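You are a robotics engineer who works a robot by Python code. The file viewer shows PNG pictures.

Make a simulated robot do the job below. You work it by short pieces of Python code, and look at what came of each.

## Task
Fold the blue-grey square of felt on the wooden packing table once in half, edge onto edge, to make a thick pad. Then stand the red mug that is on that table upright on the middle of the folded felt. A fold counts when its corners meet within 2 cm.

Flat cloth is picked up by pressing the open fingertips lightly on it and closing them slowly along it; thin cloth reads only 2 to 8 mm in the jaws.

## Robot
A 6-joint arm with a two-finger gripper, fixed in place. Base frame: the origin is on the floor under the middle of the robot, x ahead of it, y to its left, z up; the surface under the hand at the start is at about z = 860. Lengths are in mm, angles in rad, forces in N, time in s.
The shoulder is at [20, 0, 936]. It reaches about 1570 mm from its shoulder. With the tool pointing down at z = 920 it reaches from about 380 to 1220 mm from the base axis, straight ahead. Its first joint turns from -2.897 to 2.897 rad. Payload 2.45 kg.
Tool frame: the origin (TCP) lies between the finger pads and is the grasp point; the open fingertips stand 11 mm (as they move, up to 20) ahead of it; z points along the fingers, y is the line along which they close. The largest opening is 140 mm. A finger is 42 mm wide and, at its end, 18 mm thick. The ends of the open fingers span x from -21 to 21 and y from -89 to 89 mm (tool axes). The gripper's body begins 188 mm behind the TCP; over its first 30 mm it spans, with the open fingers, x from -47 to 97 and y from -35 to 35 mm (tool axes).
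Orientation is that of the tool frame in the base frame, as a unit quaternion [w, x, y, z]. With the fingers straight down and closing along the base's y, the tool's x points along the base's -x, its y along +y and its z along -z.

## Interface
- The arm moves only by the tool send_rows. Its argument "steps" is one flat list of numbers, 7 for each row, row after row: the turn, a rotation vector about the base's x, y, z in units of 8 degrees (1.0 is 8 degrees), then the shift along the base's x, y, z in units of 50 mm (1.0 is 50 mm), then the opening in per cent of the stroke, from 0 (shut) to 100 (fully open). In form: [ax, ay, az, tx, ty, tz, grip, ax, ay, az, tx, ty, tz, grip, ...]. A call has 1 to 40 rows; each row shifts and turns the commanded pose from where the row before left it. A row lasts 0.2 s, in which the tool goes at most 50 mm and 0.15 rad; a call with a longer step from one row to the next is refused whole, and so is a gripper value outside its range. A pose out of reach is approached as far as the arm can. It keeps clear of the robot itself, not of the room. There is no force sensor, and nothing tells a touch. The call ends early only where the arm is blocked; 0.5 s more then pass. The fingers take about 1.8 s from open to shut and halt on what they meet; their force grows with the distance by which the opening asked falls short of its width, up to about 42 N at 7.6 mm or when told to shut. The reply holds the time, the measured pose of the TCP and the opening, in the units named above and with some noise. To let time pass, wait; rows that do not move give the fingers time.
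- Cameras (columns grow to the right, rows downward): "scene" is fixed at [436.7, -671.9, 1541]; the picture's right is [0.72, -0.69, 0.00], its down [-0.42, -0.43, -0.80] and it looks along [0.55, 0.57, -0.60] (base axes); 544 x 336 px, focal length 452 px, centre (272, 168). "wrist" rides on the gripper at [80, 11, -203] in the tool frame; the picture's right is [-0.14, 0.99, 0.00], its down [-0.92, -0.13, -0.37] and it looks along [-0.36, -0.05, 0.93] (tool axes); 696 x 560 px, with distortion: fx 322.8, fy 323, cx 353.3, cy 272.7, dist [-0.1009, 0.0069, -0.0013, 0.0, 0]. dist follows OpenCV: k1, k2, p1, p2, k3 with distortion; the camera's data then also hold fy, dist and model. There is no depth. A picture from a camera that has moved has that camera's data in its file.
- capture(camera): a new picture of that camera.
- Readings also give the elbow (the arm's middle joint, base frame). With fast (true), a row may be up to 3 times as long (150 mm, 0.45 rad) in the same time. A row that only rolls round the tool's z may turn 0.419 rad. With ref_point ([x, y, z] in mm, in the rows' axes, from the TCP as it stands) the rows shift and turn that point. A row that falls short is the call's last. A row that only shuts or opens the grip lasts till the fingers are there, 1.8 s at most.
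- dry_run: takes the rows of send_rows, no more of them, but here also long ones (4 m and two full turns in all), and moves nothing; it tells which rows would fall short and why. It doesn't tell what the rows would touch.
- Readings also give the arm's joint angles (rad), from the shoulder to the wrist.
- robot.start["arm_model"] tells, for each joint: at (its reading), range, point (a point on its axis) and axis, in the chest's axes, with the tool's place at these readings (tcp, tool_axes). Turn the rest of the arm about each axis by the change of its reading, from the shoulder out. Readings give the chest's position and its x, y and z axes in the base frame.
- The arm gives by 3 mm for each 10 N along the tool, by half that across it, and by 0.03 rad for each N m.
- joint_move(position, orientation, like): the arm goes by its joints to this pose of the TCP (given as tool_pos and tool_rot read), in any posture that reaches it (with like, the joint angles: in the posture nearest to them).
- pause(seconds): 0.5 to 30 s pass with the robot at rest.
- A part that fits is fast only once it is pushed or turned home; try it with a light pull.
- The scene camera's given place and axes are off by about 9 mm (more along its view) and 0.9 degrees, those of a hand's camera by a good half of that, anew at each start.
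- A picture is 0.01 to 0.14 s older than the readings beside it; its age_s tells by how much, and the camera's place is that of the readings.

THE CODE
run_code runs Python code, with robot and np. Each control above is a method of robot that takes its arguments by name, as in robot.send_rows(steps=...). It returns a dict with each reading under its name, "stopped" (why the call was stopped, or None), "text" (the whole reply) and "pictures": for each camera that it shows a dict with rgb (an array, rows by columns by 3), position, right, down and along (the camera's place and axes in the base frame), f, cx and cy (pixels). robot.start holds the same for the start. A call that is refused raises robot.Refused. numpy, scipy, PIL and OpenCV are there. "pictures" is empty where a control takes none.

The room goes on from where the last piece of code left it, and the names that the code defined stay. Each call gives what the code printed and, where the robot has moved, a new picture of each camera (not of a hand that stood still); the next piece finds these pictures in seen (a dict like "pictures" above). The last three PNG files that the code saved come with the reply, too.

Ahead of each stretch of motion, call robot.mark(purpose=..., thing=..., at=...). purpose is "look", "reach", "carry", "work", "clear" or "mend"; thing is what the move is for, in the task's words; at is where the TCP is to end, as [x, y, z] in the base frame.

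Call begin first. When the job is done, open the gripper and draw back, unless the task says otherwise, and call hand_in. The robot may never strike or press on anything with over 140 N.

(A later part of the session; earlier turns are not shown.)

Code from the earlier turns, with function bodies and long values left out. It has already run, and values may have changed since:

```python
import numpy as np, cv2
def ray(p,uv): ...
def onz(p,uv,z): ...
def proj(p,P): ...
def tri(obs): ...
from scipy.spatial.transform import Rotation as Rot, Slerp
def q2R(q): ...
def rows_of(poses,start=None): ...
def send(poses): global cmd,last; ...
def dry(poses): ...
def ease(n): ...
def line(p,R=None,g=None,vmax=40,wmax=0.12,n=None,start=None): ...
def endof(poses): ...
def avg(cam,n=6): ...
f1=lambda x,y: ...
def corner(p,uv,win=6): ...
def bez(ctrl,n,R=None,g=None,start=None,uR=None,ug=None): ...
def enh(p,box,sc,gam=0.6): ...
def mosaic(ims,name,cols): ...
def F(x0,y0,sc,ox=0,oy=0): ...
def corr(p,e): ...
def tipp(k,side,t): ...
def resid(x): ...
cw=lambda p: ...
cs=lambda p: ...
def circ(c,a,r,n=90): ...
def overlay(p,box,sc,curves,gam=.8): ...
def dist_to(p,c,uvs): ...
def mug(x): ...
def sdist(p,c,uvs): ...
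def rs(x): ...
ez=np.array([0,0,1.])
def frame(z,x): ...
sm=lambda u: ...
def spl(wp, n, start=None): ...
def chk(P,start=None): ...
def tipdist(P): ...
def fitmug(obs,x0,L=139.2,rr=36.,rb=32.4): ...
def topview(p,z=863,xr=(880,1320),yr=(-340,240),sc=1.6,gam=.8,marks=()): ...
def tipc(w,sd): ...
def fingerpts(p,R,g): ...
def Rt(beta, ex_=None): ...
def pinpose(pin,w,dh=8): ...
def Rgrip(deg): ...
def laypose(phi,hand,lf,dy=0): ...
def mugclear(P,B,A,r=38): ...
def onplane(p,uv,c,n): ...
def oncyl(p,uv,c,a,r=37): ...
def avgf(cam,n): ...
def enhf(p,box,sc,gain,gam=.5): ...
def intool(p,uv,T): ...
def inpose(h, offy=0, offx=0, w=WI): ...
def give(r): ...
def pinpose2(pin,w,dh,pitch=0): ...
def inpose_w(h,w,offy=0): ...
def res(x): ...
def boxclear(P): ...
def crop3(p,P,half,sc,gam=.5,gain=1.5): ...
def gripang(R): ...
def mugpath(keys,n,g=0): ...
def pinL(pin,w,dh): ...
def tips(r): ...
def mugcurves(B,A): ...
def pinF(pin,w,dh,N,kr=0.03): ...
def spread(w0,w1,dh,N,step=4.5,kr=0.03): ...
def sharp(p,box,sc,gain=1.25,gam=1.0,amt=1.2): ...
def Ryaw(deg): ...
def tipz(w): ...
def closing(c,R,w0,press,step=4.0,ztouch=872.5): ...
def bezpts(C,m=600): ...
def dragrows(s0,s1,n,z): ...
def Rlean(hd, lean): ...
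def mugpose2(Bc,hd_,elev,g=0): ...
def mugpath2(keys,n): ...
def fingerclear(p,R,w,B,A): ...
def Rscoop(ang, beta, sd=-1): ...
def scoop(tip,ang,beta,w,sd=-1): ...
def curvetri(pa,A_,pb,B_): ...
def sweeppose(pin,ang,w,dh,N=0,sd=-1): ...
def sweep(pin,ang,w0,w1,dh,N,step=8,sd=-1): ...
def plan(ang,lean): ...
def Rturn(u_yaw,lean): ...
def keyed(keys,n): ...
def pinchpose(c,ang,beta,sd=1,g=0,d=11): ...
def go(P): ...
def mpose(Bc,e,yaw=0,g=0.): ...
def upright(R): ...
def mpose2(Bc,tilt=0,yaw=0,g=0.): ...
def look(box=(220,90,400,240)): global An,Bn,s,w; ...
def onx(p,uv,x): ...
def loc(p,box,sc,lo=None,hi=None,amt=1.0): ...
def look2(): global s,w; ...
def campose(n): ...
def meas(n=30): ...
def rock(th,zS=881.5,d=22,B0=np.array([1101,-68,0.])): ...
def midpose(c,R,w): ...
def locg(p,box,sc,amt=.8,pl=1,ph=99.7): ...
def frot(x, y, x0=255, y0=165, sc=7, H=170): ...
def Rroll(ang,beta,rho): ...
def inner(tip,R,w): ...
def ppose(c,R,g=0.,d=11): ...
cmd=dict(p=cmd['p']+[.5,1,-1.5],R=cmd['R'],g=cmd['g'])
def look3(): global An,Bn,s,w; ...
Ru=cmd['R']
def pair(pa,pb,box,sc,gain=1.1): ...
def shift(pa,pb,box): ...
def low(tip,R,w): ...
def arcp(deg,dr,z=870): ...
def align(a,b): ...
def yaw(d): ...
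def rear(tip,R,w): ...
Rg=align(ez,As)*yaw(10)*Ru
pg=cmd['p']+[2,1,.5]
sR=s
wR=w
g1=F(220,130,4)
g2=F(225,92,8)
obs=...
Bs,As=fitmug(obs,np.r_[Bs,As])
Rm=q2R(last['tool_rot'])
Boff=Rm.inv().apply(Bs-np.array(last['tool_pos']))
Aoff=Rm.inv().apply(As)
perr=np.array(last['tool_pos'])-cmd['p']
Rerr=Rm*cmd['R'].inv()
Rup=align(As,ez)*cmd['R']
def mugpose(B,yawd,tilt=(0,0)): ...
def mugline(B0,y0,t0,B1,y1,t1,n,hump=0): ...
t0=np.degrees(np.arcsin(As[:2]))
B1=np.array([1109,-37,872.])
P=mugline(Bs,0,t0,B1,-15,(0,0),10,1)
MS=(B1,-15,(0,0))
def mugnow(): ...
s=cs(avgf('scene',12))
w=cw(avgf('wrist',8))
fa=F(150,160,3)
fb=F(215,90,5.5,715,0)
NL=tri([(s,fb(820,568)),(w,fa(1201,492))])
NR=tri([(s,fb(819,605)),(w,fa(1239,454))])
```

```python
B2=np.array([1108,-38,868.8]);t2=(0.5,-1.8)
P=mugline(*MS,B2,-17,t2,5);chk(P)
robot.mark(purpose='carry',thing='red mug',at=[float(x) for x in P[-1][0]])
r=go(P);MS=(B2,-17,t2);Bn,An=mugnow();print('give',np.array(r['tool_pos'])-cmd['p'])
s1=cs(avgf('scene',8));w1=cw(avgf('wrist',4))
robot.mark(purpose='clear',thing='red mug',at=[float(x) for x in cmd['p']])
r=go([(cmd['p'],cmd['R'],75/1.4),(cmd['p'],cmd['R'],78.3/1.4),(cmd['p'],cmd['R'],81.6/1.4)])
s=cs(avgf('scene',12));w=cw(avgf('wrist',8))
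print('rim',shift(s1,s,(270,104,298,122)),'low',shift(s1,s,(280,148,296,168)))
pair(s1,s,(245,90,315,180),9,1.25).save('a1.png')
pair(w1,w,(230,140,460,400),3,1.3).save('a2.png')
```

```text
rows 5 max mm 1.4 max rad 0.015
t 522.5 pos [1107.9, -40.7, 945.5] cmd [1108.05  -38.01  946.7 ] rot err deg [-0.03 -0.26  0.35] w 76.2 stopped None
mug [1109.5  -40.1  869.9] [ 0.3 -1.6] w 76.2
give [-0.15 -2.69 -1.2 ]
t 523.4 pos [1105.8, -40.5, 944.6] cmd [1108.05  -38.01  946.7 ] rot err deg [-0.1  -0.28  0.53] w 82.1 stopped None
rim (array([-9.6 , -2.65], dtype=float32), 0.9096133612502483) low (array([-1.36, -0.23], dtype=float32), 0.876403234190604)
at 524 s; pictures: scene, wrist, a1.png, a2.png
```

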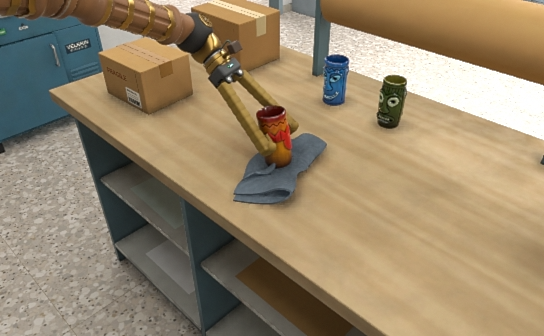

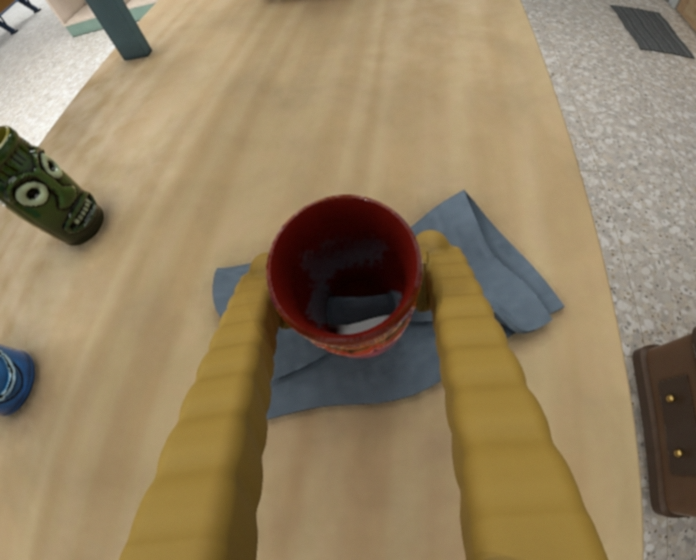

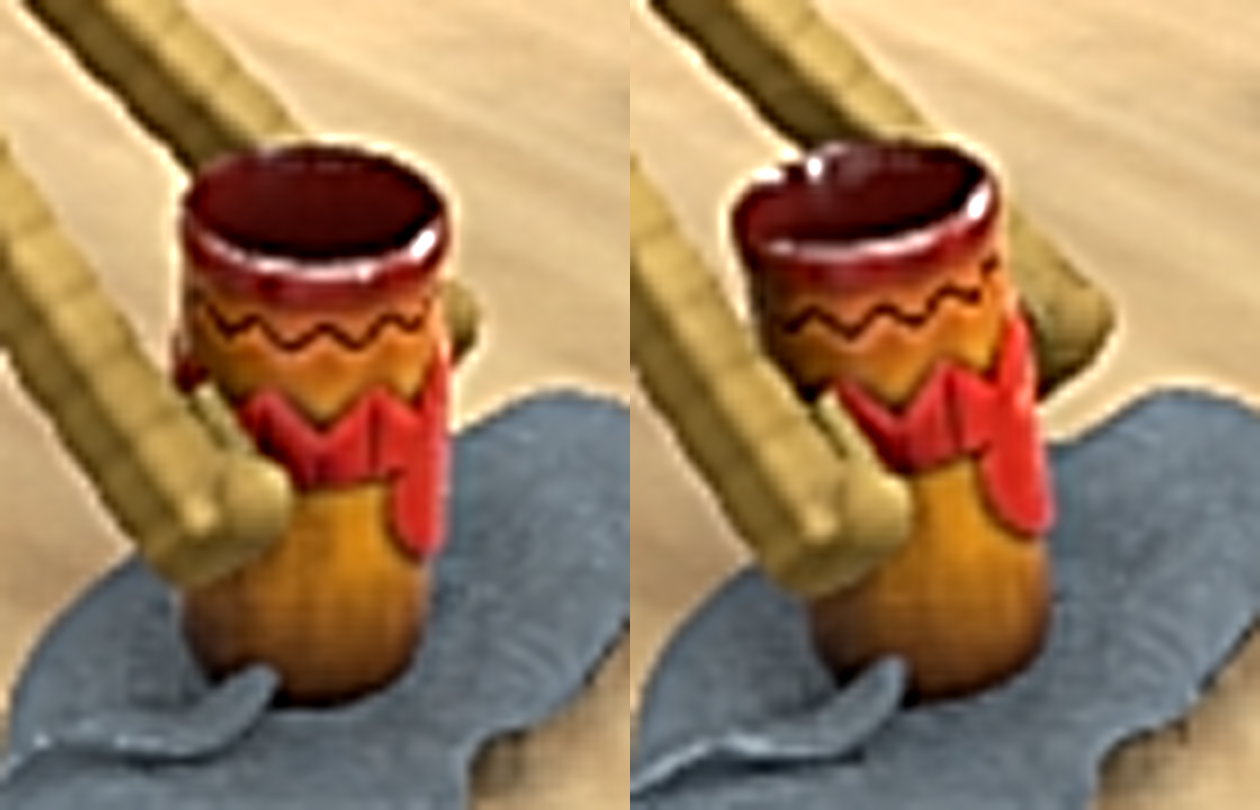

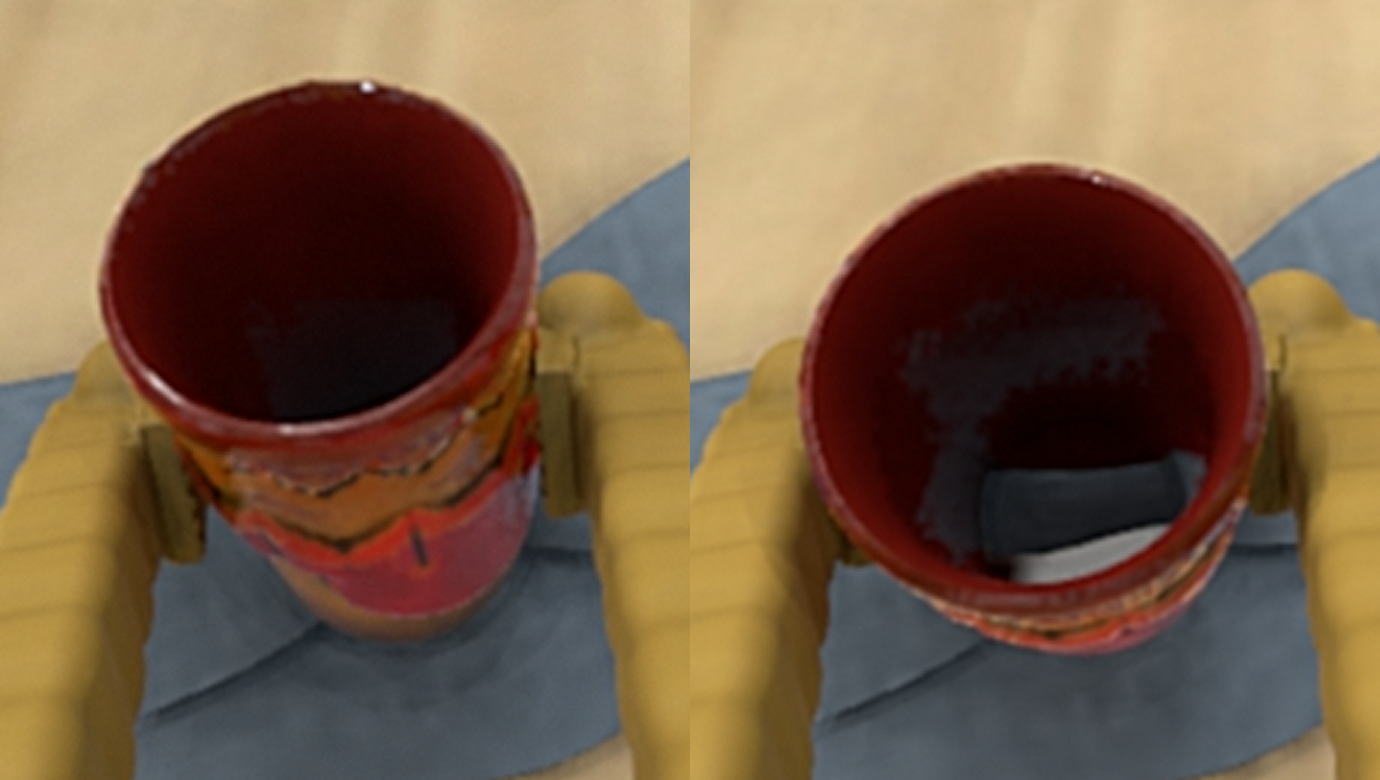

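```python
sT=s;wT=w
g1=F(230,140,3,690,0);g2=F(245,90,9,630,0)
obs=[(w,'rim',[g1(799,390),g1(818,305),g1(880,220),g1(960,174),g1(1040,164),g1(1130,183),g1(1210,240),g1(1258,320),g1(1268,390),g1(815,480)],1),
     (s,'rim',[g2(728,215),g2(755,175),g2(810,150),g2(880,139),g2(950,143),g2(990,163),g2(1002,195)],.6),
     (s,'base',[g2(830,672),g2(860,690),g2(915,703),g2(970,698),g2(1015,675),g2(1040,645)],.6)]
Bs,As=fitmug(obs,np.r_[1109,-38,870,-.04,.17,.98]);print('lean',np.degrees(np.arccos(As[2])),'rim low',Bs[2]-32.4*np.hypot(*As[:2]))
print(fingerclear(np.array(last['tool_pos']),q2R(last['tool_rot']),last['width'],Bs,As))
overlay(w,(240,170,460,400),4.5,mugcurves(Bs,As)).save('a1.png')
sharp(w,(285,255,415,350),9,3.2,amt=.6).save('a2.png')
```

```text
base [1113.62  -38.39  870.  ] axis [-0.097, 0.128, 0.987] elev 80.8 rin 31.5 [ 0.   -0.65 -0.8   0.07  0.84  0.16 -0.09 -0.54 -0.11  0.05  0.5  -0.05
  0.42  0.33  0.14  0.28  0.46  0.59  0.18 -0.23 -0.09  0.09 -0.1  -0.41
  0.  ]
lean 9.249419259811344 rim low 864.7894585532765
[(np.float64(-4.5), 99), (np.float64(-1.5), 126)]
Traceback (most recent call last):
  File "code261", line 8, in <module>
    overlay(w,(240,170,460,400),4.5,mugcurves(Bs,As)).save('a1.png')
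    ~~~~~~~^^^^^^^^^^^^^^^^^^^^^^^^^^^^^^^^^^^^^^^^^^
  File "code13", line 7, in overlay
    im=np.array(enh(p,box,sc,gam))
                ~~~^^^^^^^^^^^^^^
  File "code10", line 4, in enh
    im=Image.fromarray((a**gam*255).astype(np.uint8)); return im.resize((im.width*sc,im.height*sc),Image.BICUBIC)
                                                              ~~~~~~~~~^^^^^^^^^^^^^^^^^^^^^^^^^^^^^^^^^^^^^^^^^^
TypeError: 'float' object cannot be interpreted as an integer
at 524 s; pictures: none, as the robot has not moved
```

```python
overlay(w,(240,170,460,400),4,mugcurves(Bs,As)).save('a1.png')
sharp(w,(285,255,415,350),9,3.2,amt=.6).save('a2.png')
sharp(w,(150,160,620,430),3,1.5).save('a3.png')
```

```text
at 524 s; pictures: a1.png, a2.png, a3.png
```

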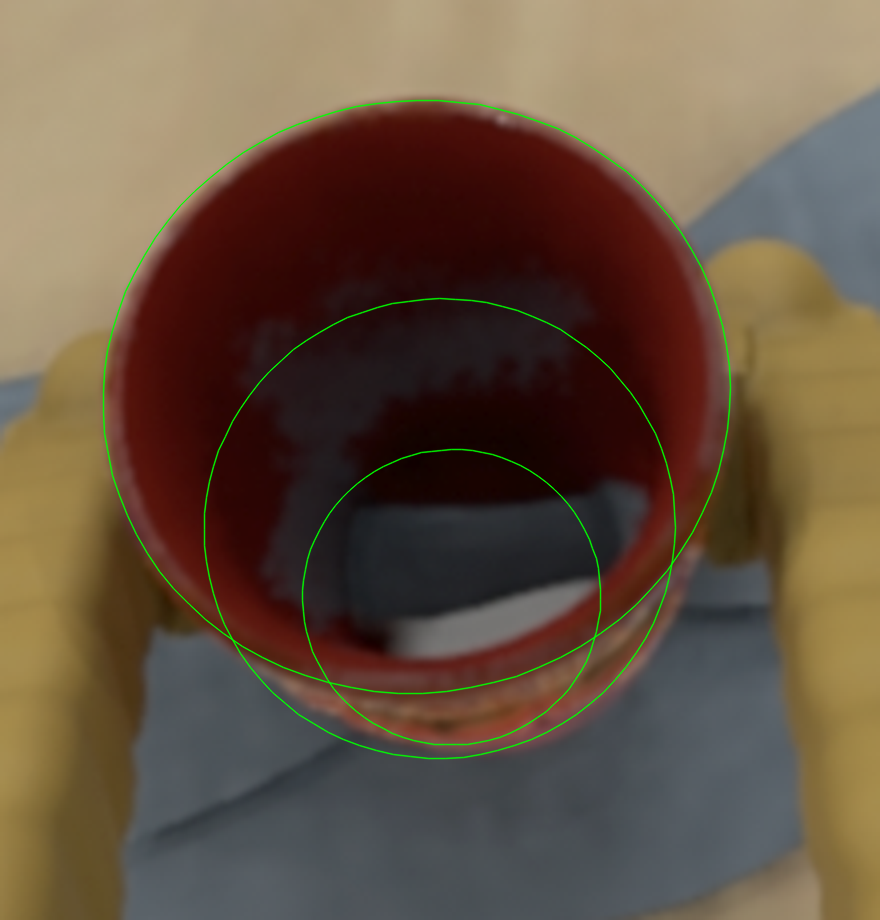

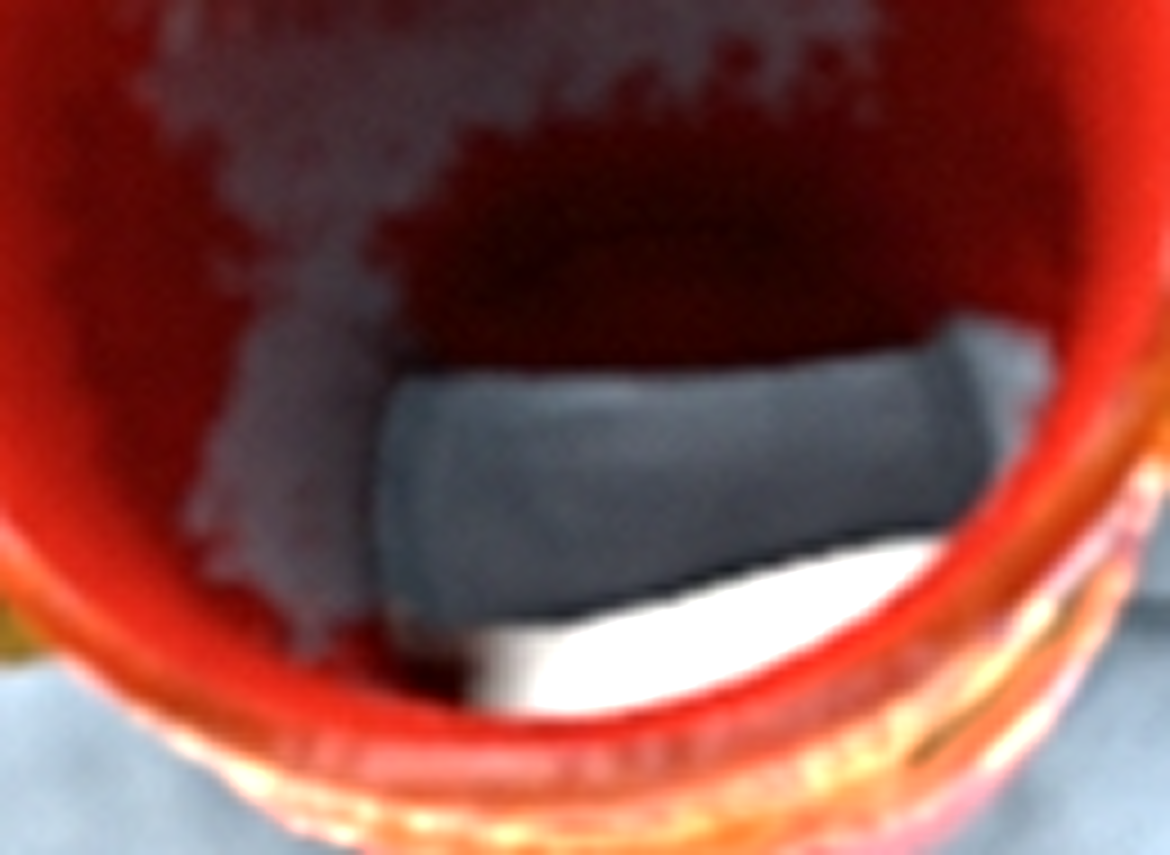

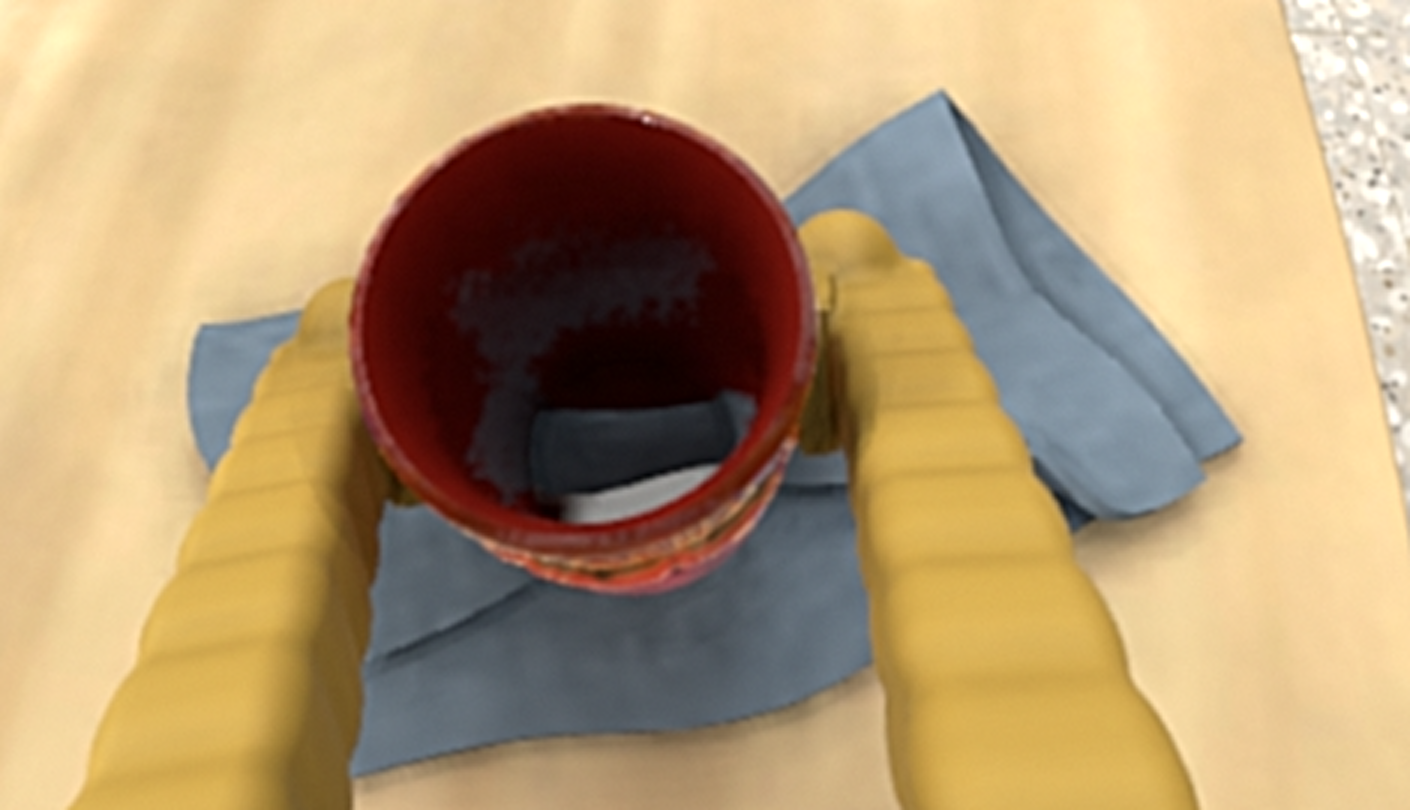

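```python
Rg=align(ez,As)*yaw(-7)*Ru;G=Bs+77*As+[0,2,1.5]
P=spl([(.4,cmd['p']*.7+G*.3,Slerp([0,1],Rot.concatenate([cmd['R'],Rg]))(.25),90/1.4),(1,G,Rg,98/1.4)],8);chk(P)
print([fingerclear(p,R,g*1.4,Bs,As) for p,R,g in P])
robot.mark(purpose='mend',thing='red mug',at=[float(x) for x in G])
r=go(P)
s=cs(avgf('scene',12));w=cw(avgf('wrist',8))
print('rim',shift(sT,s,(262,104,290,122)),'low',shift(sT,s,(280,150,296,168)))
pair(sT,s,(245,90,315,180),9,1.25).save('a1.png')
overlay(w,(220,130,480,420),4,mugcurves(Bs,As)).save('a2.png')
```

```text
rows 8 max mm 2.2 max rad 0.037
[[(np.float64(-0.7), 101), (np.float64(-3.4), 124)], [(np.float64(0.8), 97), (np.float64(-1.5), 124)], [(np.float64(2.3), 98), (np.float64(0.5), 121)], [(np.float64(3.4), 98), (np.float64(1.8), 102)], [(np.float64(4.6), 100), (np.float64(3.3), 103)], [(np.float64(5.7), 101), (np.float64(4.6), 102)], [(np.float64(6.7), 102), (np.float64(5.7), 102)], [(np.float64(7.1), 99), (np.float64(6.1), 99)]]
t 525.9 pos [1106.3, -28.3, 945.1] cmd [1106.17  -26.52  947.5 ] rot err deg [ 0.08 -0.17  0.48] w 100.7 stopped None
rim (array([-1.32,  0.19], dtype=float32), 0.9476306759831016) low (array([-0.22, -0.08], dtype=float32), 0.982237052616847)
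at 526 s; pictures: scene, wrist, a1.png, a2.png
```

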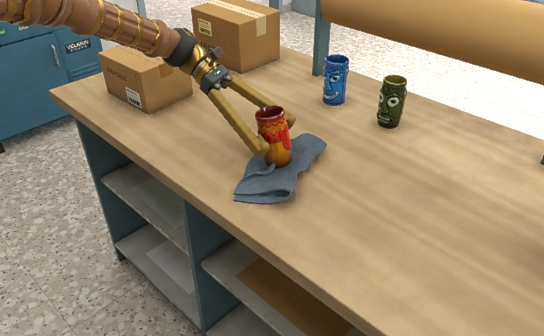

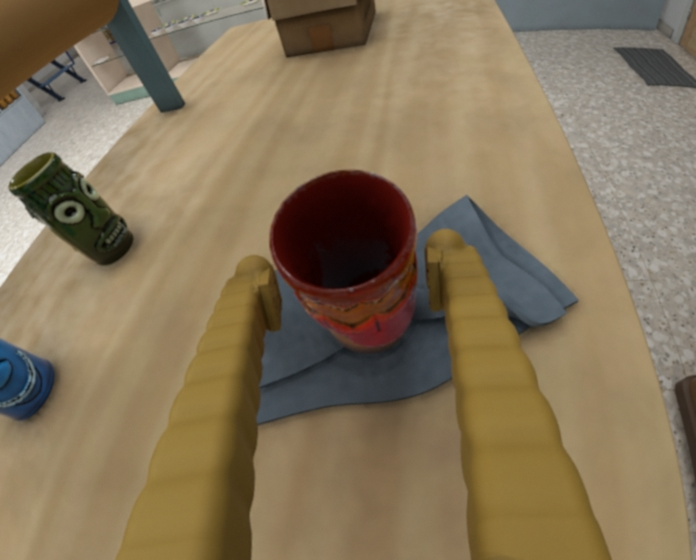

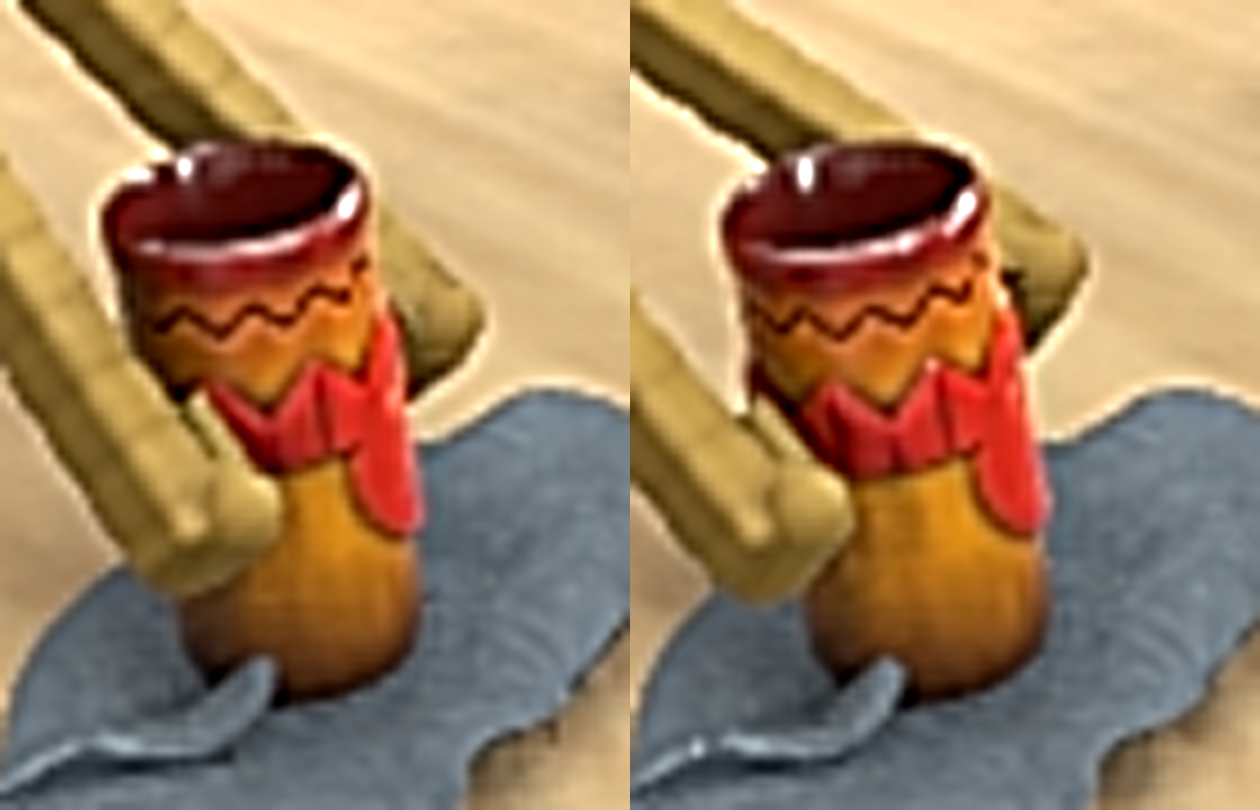

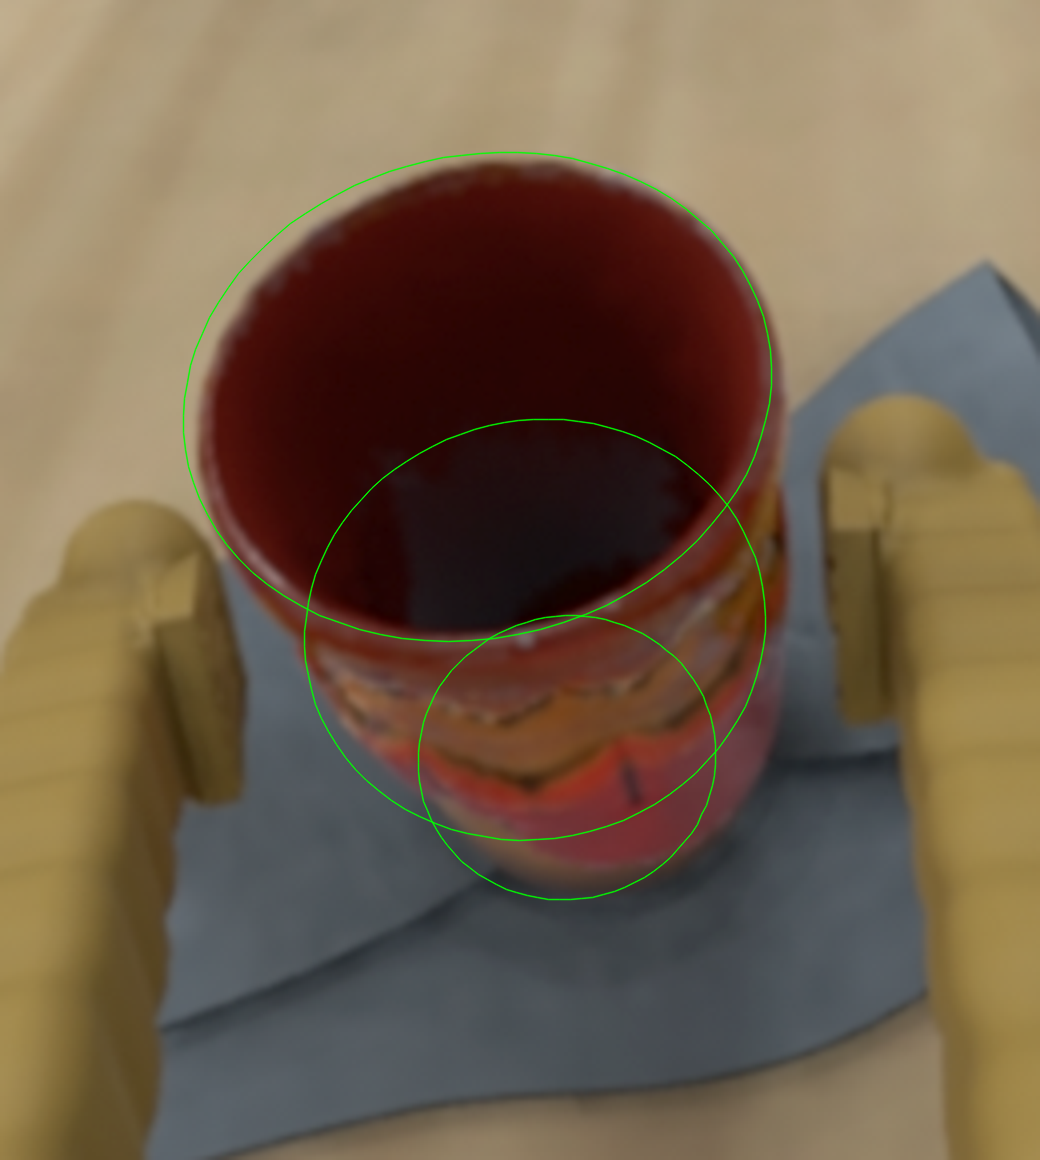

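```python
sU=s;wU=w
g1=F(220,130,4);g2=F(245,90,9,630,0)
obs=[(w,'rim',[g1(198,440),g1(215,340),g1(290,240),g1(400,175),g1(520,160),g1(630,180),g1(720,235),g1(775,330),g1(222,540)],1),
     (w,'base',[g1(480,860),g1(530,882),g1(600,888),g1(670,868)],.6),
     (s,'rim',[g2(720,218),g2(745,178),g2(800,150),g2(870,139),g2(935,143),g2(975,163),g2(992,195)],.6),
     (s,'base',[g2(828,672),g2(860,690),g2(915,702),g2(970,696),g2(1013,673),g2(1038,643)],.6)]
Bs,As=fitmug(obs,np.r_[Bs,As]);print('lean',np.degrees(np.arccos(As[2])),'heading',np.degrees(np.arctan2(As[1],As[0])),'rim low',Bs[2]-32.4*np.hypot(*As[:2]))
print(Bs+77*As-np.array(last['tool_pos']))
overlay(w,(220,130,480,420),4,mugcurves(Bs,As)).save('a2.png')
```

```text
base [1110.94  -40.3   869.8 ] axis [-0.089, 0.156, 0.984] elev 79.7 rin 31.5 [ 0.   -1.08 -0.15  0.16  0.75 -0.44 -0.35  0.01 -0.55  0.09  0.23 -0.56
 -0.53  0.67 -0.07  0.59  0.68  0.44  0.37  0.26  0.6  -0.04 -0.7  -0.53
 -0.32 -0.48 -0.65  0.  ]
lean 10.348756378761374 heading 119.770913550208 rim low 863.978455696536
[-2.23  0.01  0.45]
at 526 s; pictures: a2.png
```

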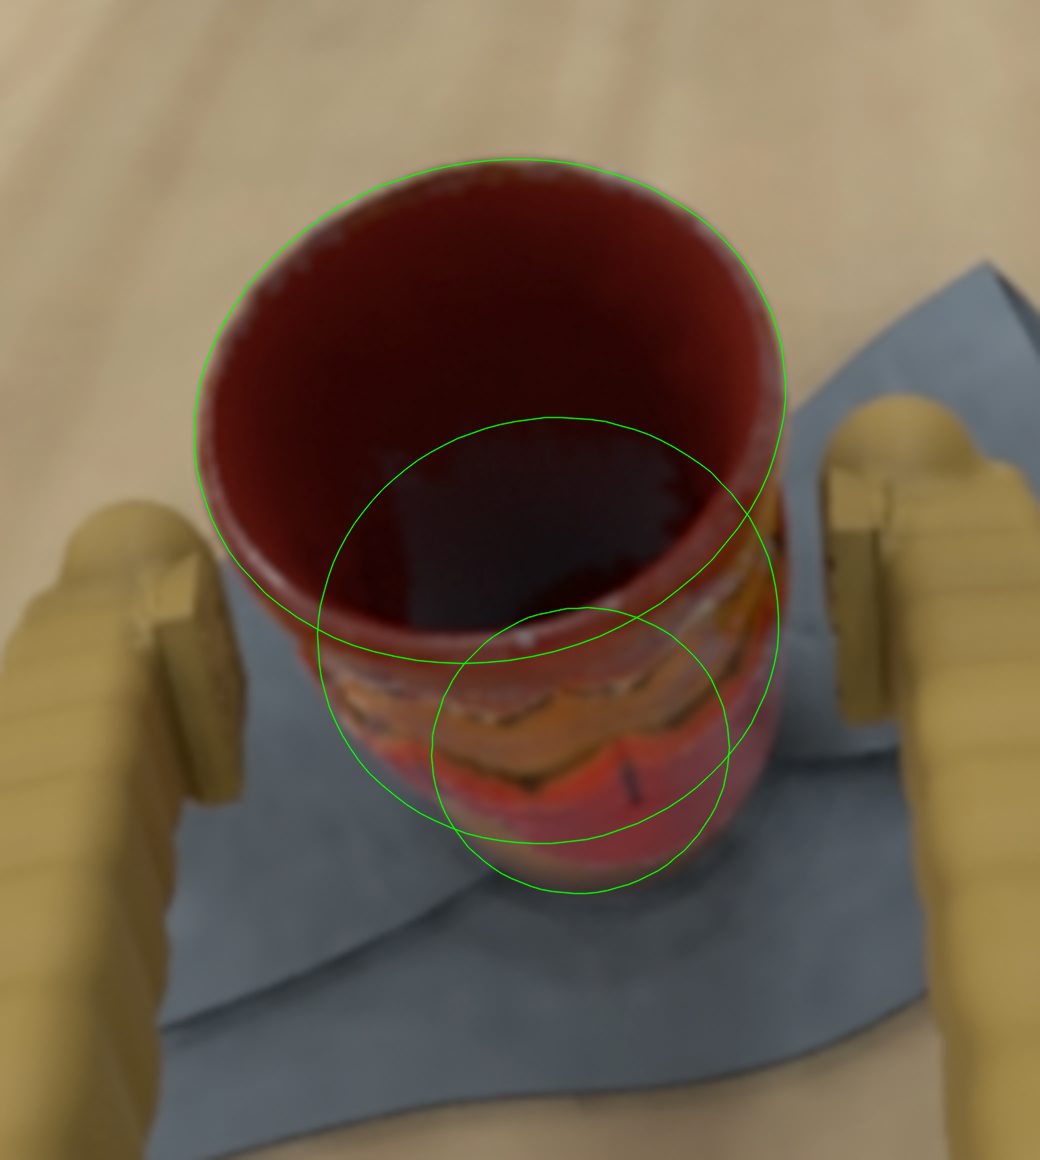

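```python
pg=cmd['p']+[-2,0,0.5];Rg=cmd['R']
robot.mark(purpose='reach',thing='red mug',at=[float(x) for x in pg])
r=go([(pg,Rg,g_) for g_ in (64,57,50,0)])
w=cw(avgf('wrist',6));s=cs(avgf('scene',8))
Rm=q2R(last['tool_rot']);Bn=np.array(last['tool_pos'])+Rm.apply(Boff);An=Rm.apply(Aoff);print(Bn,An)
pair(wR,w,(230,140,460,400),3,1.3).save('a1.png')
print('rim',shift(wR,w,(262,160,412,290)),'low',shift(wR,w,(315,300,400,350)))
```

```text
t 527.6 pos [1105.2, -27.6, 946.9] cmd [1104.17  -26.52  948.  ] rot err deg [0.06 0.12 0.33] w 77.4 stopped None
[1113.47  -38.27  872.48] [-0.08  0.12  0.99]
rim (array([-0.13,  6.28], dtype=float32), 0.9823235305709043) low (array([2.75, 3.67], dtype=float32), 0.7050711284309545)
at 528 s; pictures: scene, wrist, a1.png
```

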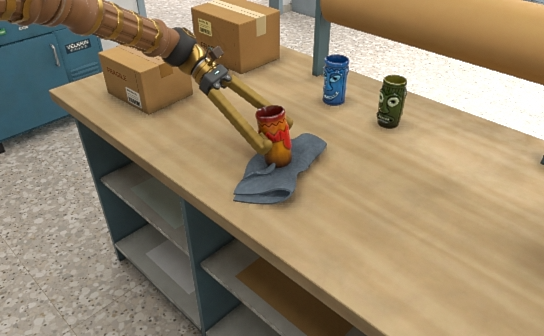

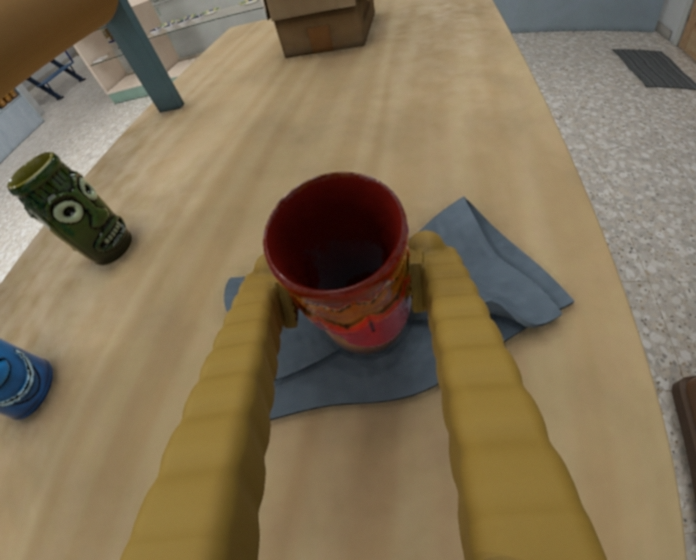

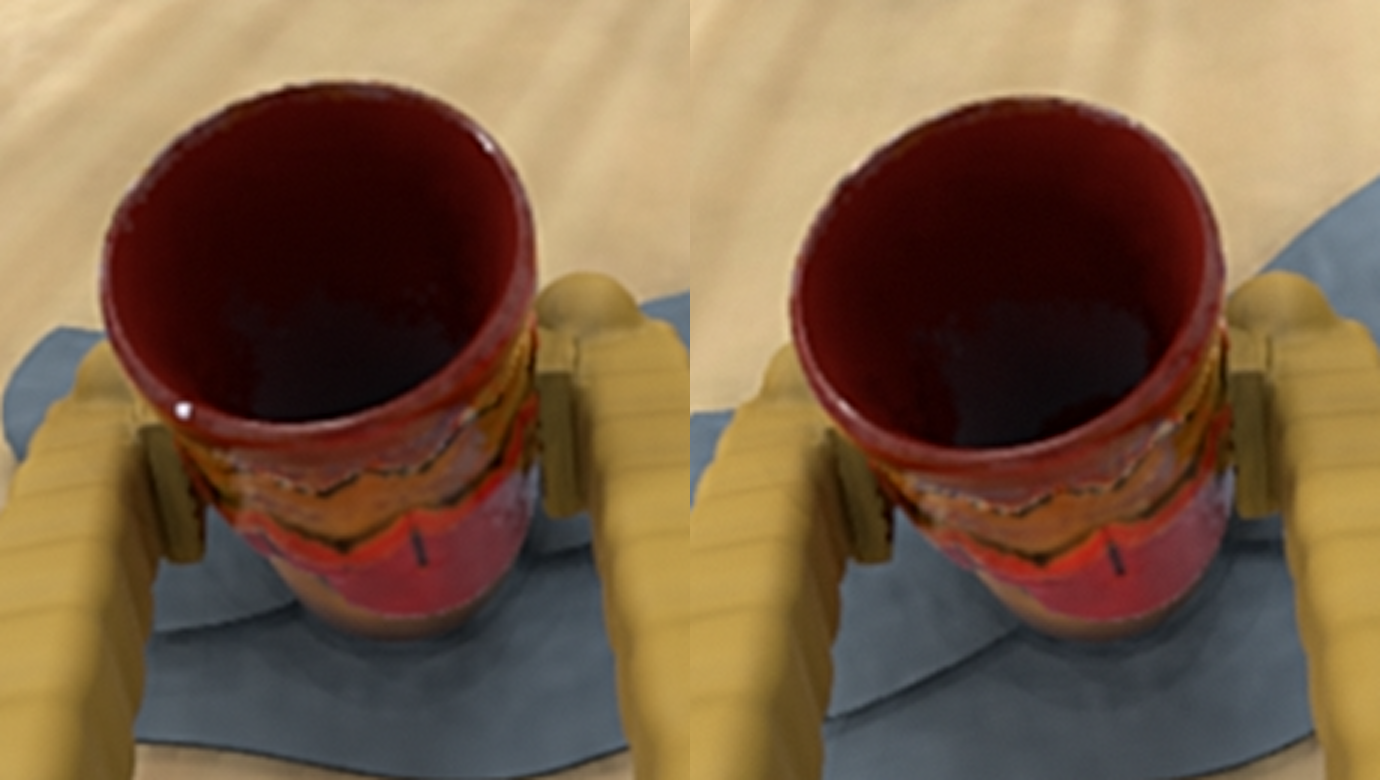

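```python
sV=s;wV=w
Bs=Bs+[1,.3,.3];As=As+[.008,0,0];As/=np.linalg.norm(As)
Rm=q2R(last['tool_rot']);Boff=Rm.inv().apply(Bs-np.array(last['tool_pos']));Aoff=Rm.inv().apply(As);print(Boff,Aoff)
perr=np.array(last['tool_pos'])-cmd['p'];Rerr=Rm*cmd['R'].inv();Rup=align(As,ez)*cmd['R']
t0=np.degrees(np.arcsin(As[:2]))
Ba=Bs+[1,-2,4.5];Bb=np.array([Bs[0]+4,Bs[1]-12,874.]);
P=mugline(Bs,0,t0,Ba,0,(0,0),6)+mugline(Ba,0,(0,0),Bb,0,(0,0),5);chk(P)
robot.mark(purpose='carry',thing='red mug',at=[float(x) for x in P[-1][0]])
r=go(P);MS=(Bb,0,(0,0));Bn,An=mugnow()
s=cs(avgf('scene',12));w=cw(avgf('wrist',8))
pair(sV,s,(215,90,345,215),5.5,1.35).save('a1.png')
sharp(w,(150,160,620,430),3,1.5).save('a2.png')
topview(w,868,xr=(880,1300),yr=(-220,110),sc=2.5).save('a3.png')
```

```text
[-57.38   1.22  52.95] [ 0.74 -0.02 -0.68]
rows 11 max mm 4.3 max rad 0.044
t 530.2 pos [1113.9, -50.7, 951.8] cmd [1114.58  -50.66  953.18] rot err deg [-0.03 -0.04  0.11] w 77.4 stopped None
mug [1114.4  -51.1  873.7] [-0.1  0.1] w 77.4
at 530 s; pictures: scene, wrist, a1.png, a2.png, a3.png
```

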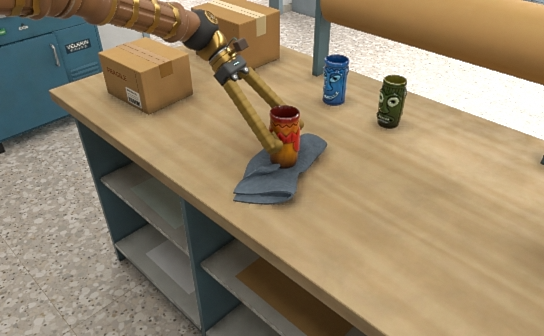

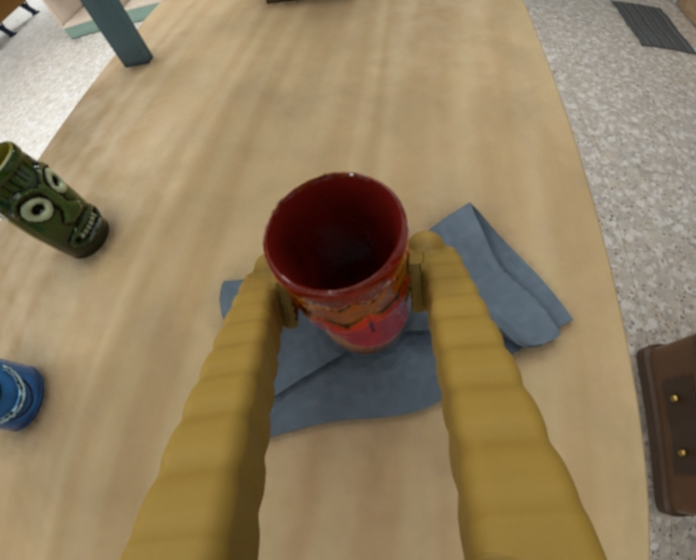

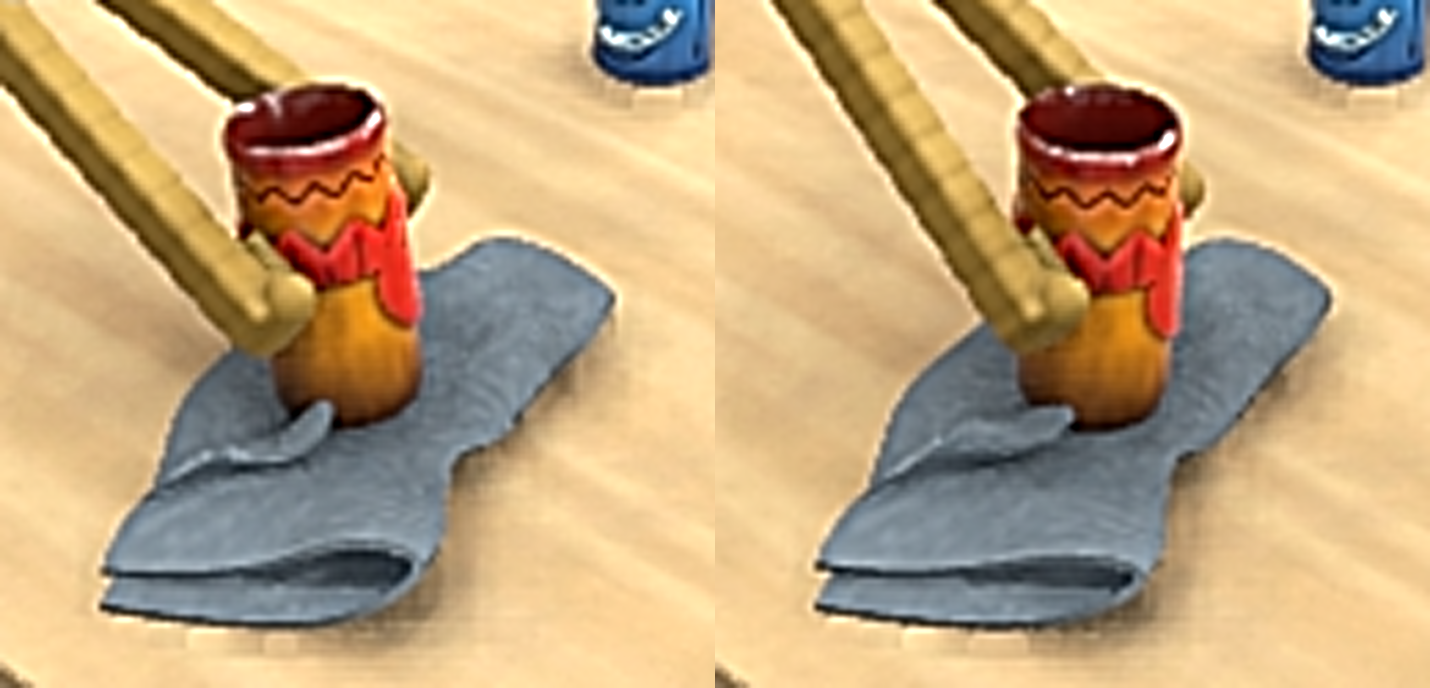

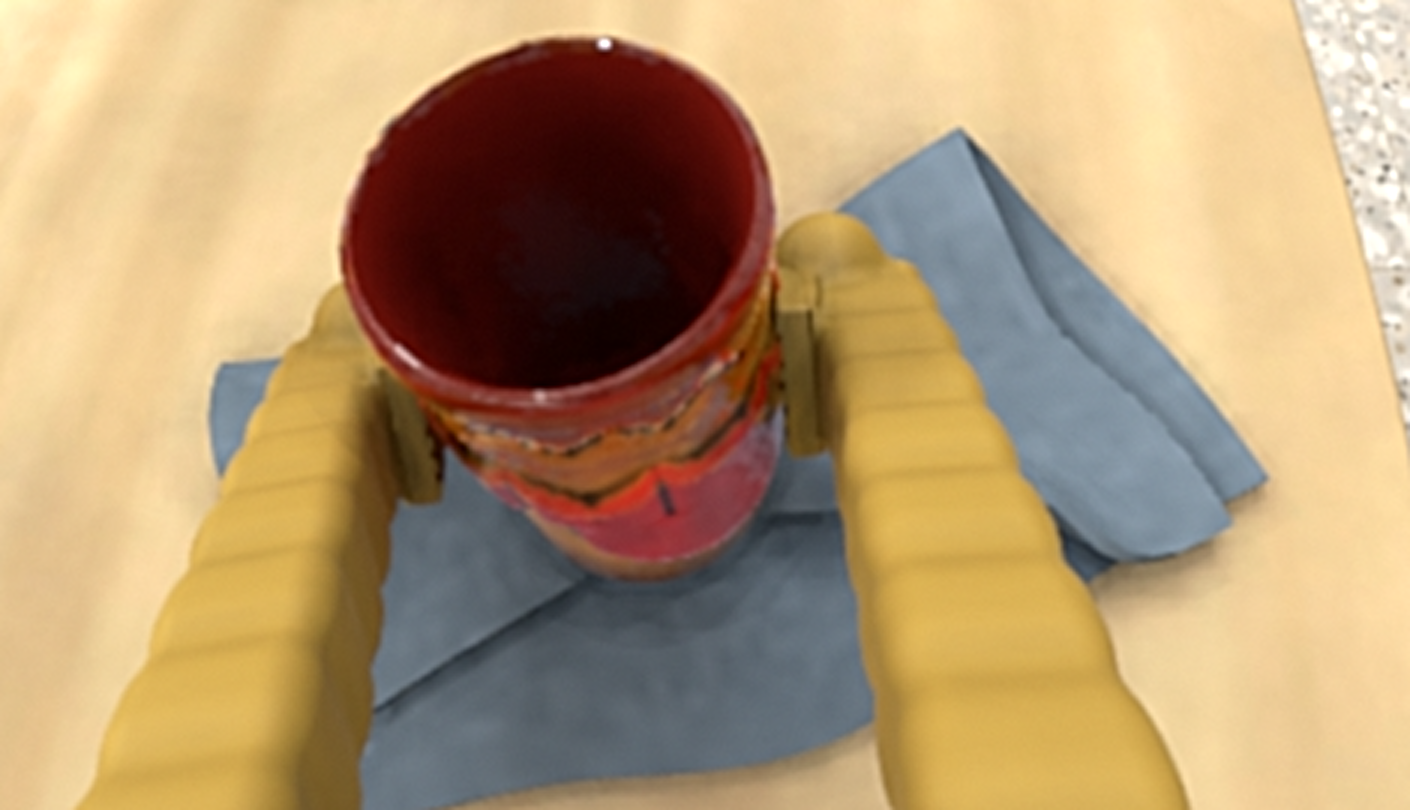

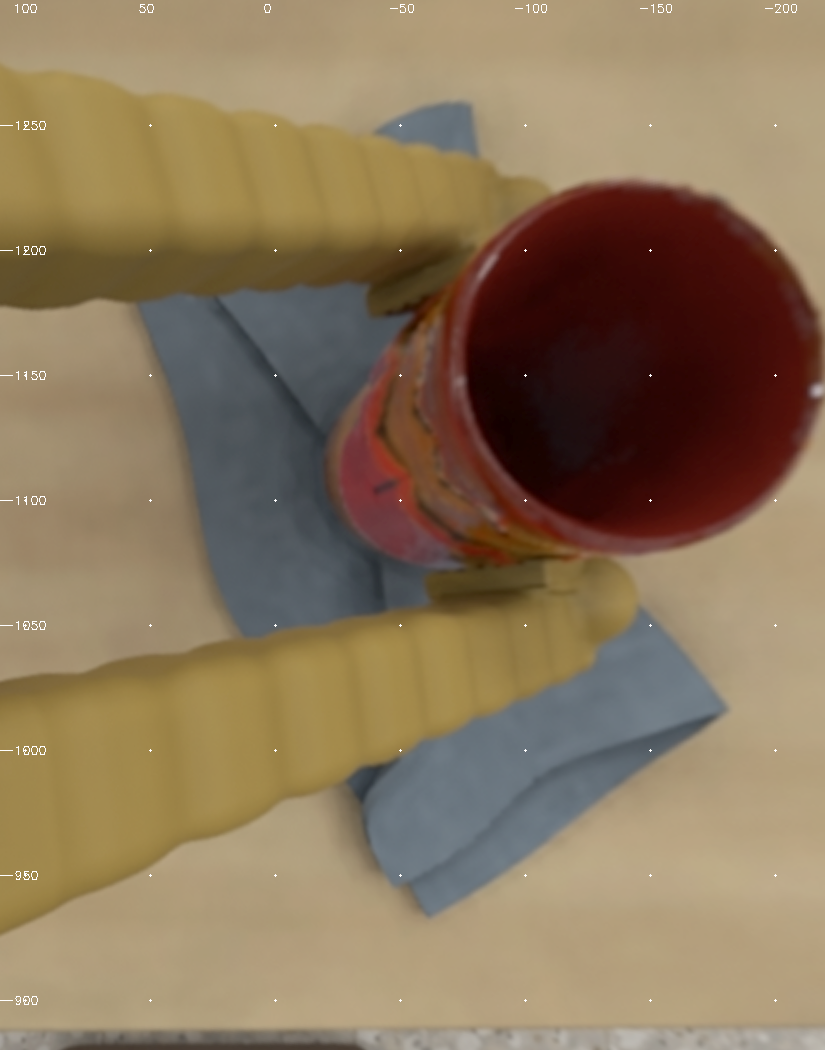

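```python
sW=s;wW=w
Bc=np.array([1116.5,-59,874.])
P=mugline(*MS,Bc,0,(0,0),4)
robot.mark(purpose='carry',thing='red mug',at=[float(x) for x in mugpose([1116.5,-59,869],0)[0]])
r=go(P);print('give',np.array(r['tool_pos'])-cmd['p']);mugnow()
Bd=np.array([1116.5,-59,869.]);td=(-.5,1)
P=mugline(Bc,0,(0,0),Bd,0,td,4)
r=go(P);MS=(Bd,0,td);print('give',np.array(r['tool_pos'])-cmd['p']);Bn,An=mugnow()
s=cs(avgf('scene',12));w=cw(avgf('wrist',8))
pair(sW,s,(215,90,345,215),5.5,1.35).save('a1.png')
sharp(w,(150,160,620,450),3,1.5).save('a2.png')
topview(w,868,xr=(880,1300),yr=(-220,110),sc=2.5).save('a3.png')
```

```text
t 531.4 pos [1113.3, -59.0, 950.8] cmd [1115.14  -57.66  953.18] rot err deg [0.3  0.03 0.19] w 77.4 stopped None
give [-1.84 -1.34 -2.38]
mug [1113.7  -58.9  872.7] [-0.  -0.2] w 77.4
t 532.5 pos [1113.7, -55.6, 947.2] cmd [1114.45  -56.3   948.16] rot err deg [ 0.   -0.01  0.27] w 77.4 stopped None
give [-0.75  0.7  -0.96]
mug [1114.9  -57.3  869.1] [-0.6  1.1] w 77.4
at 533 s; pictures: scene, wrist, a1.png, a2.png, a3.png
```

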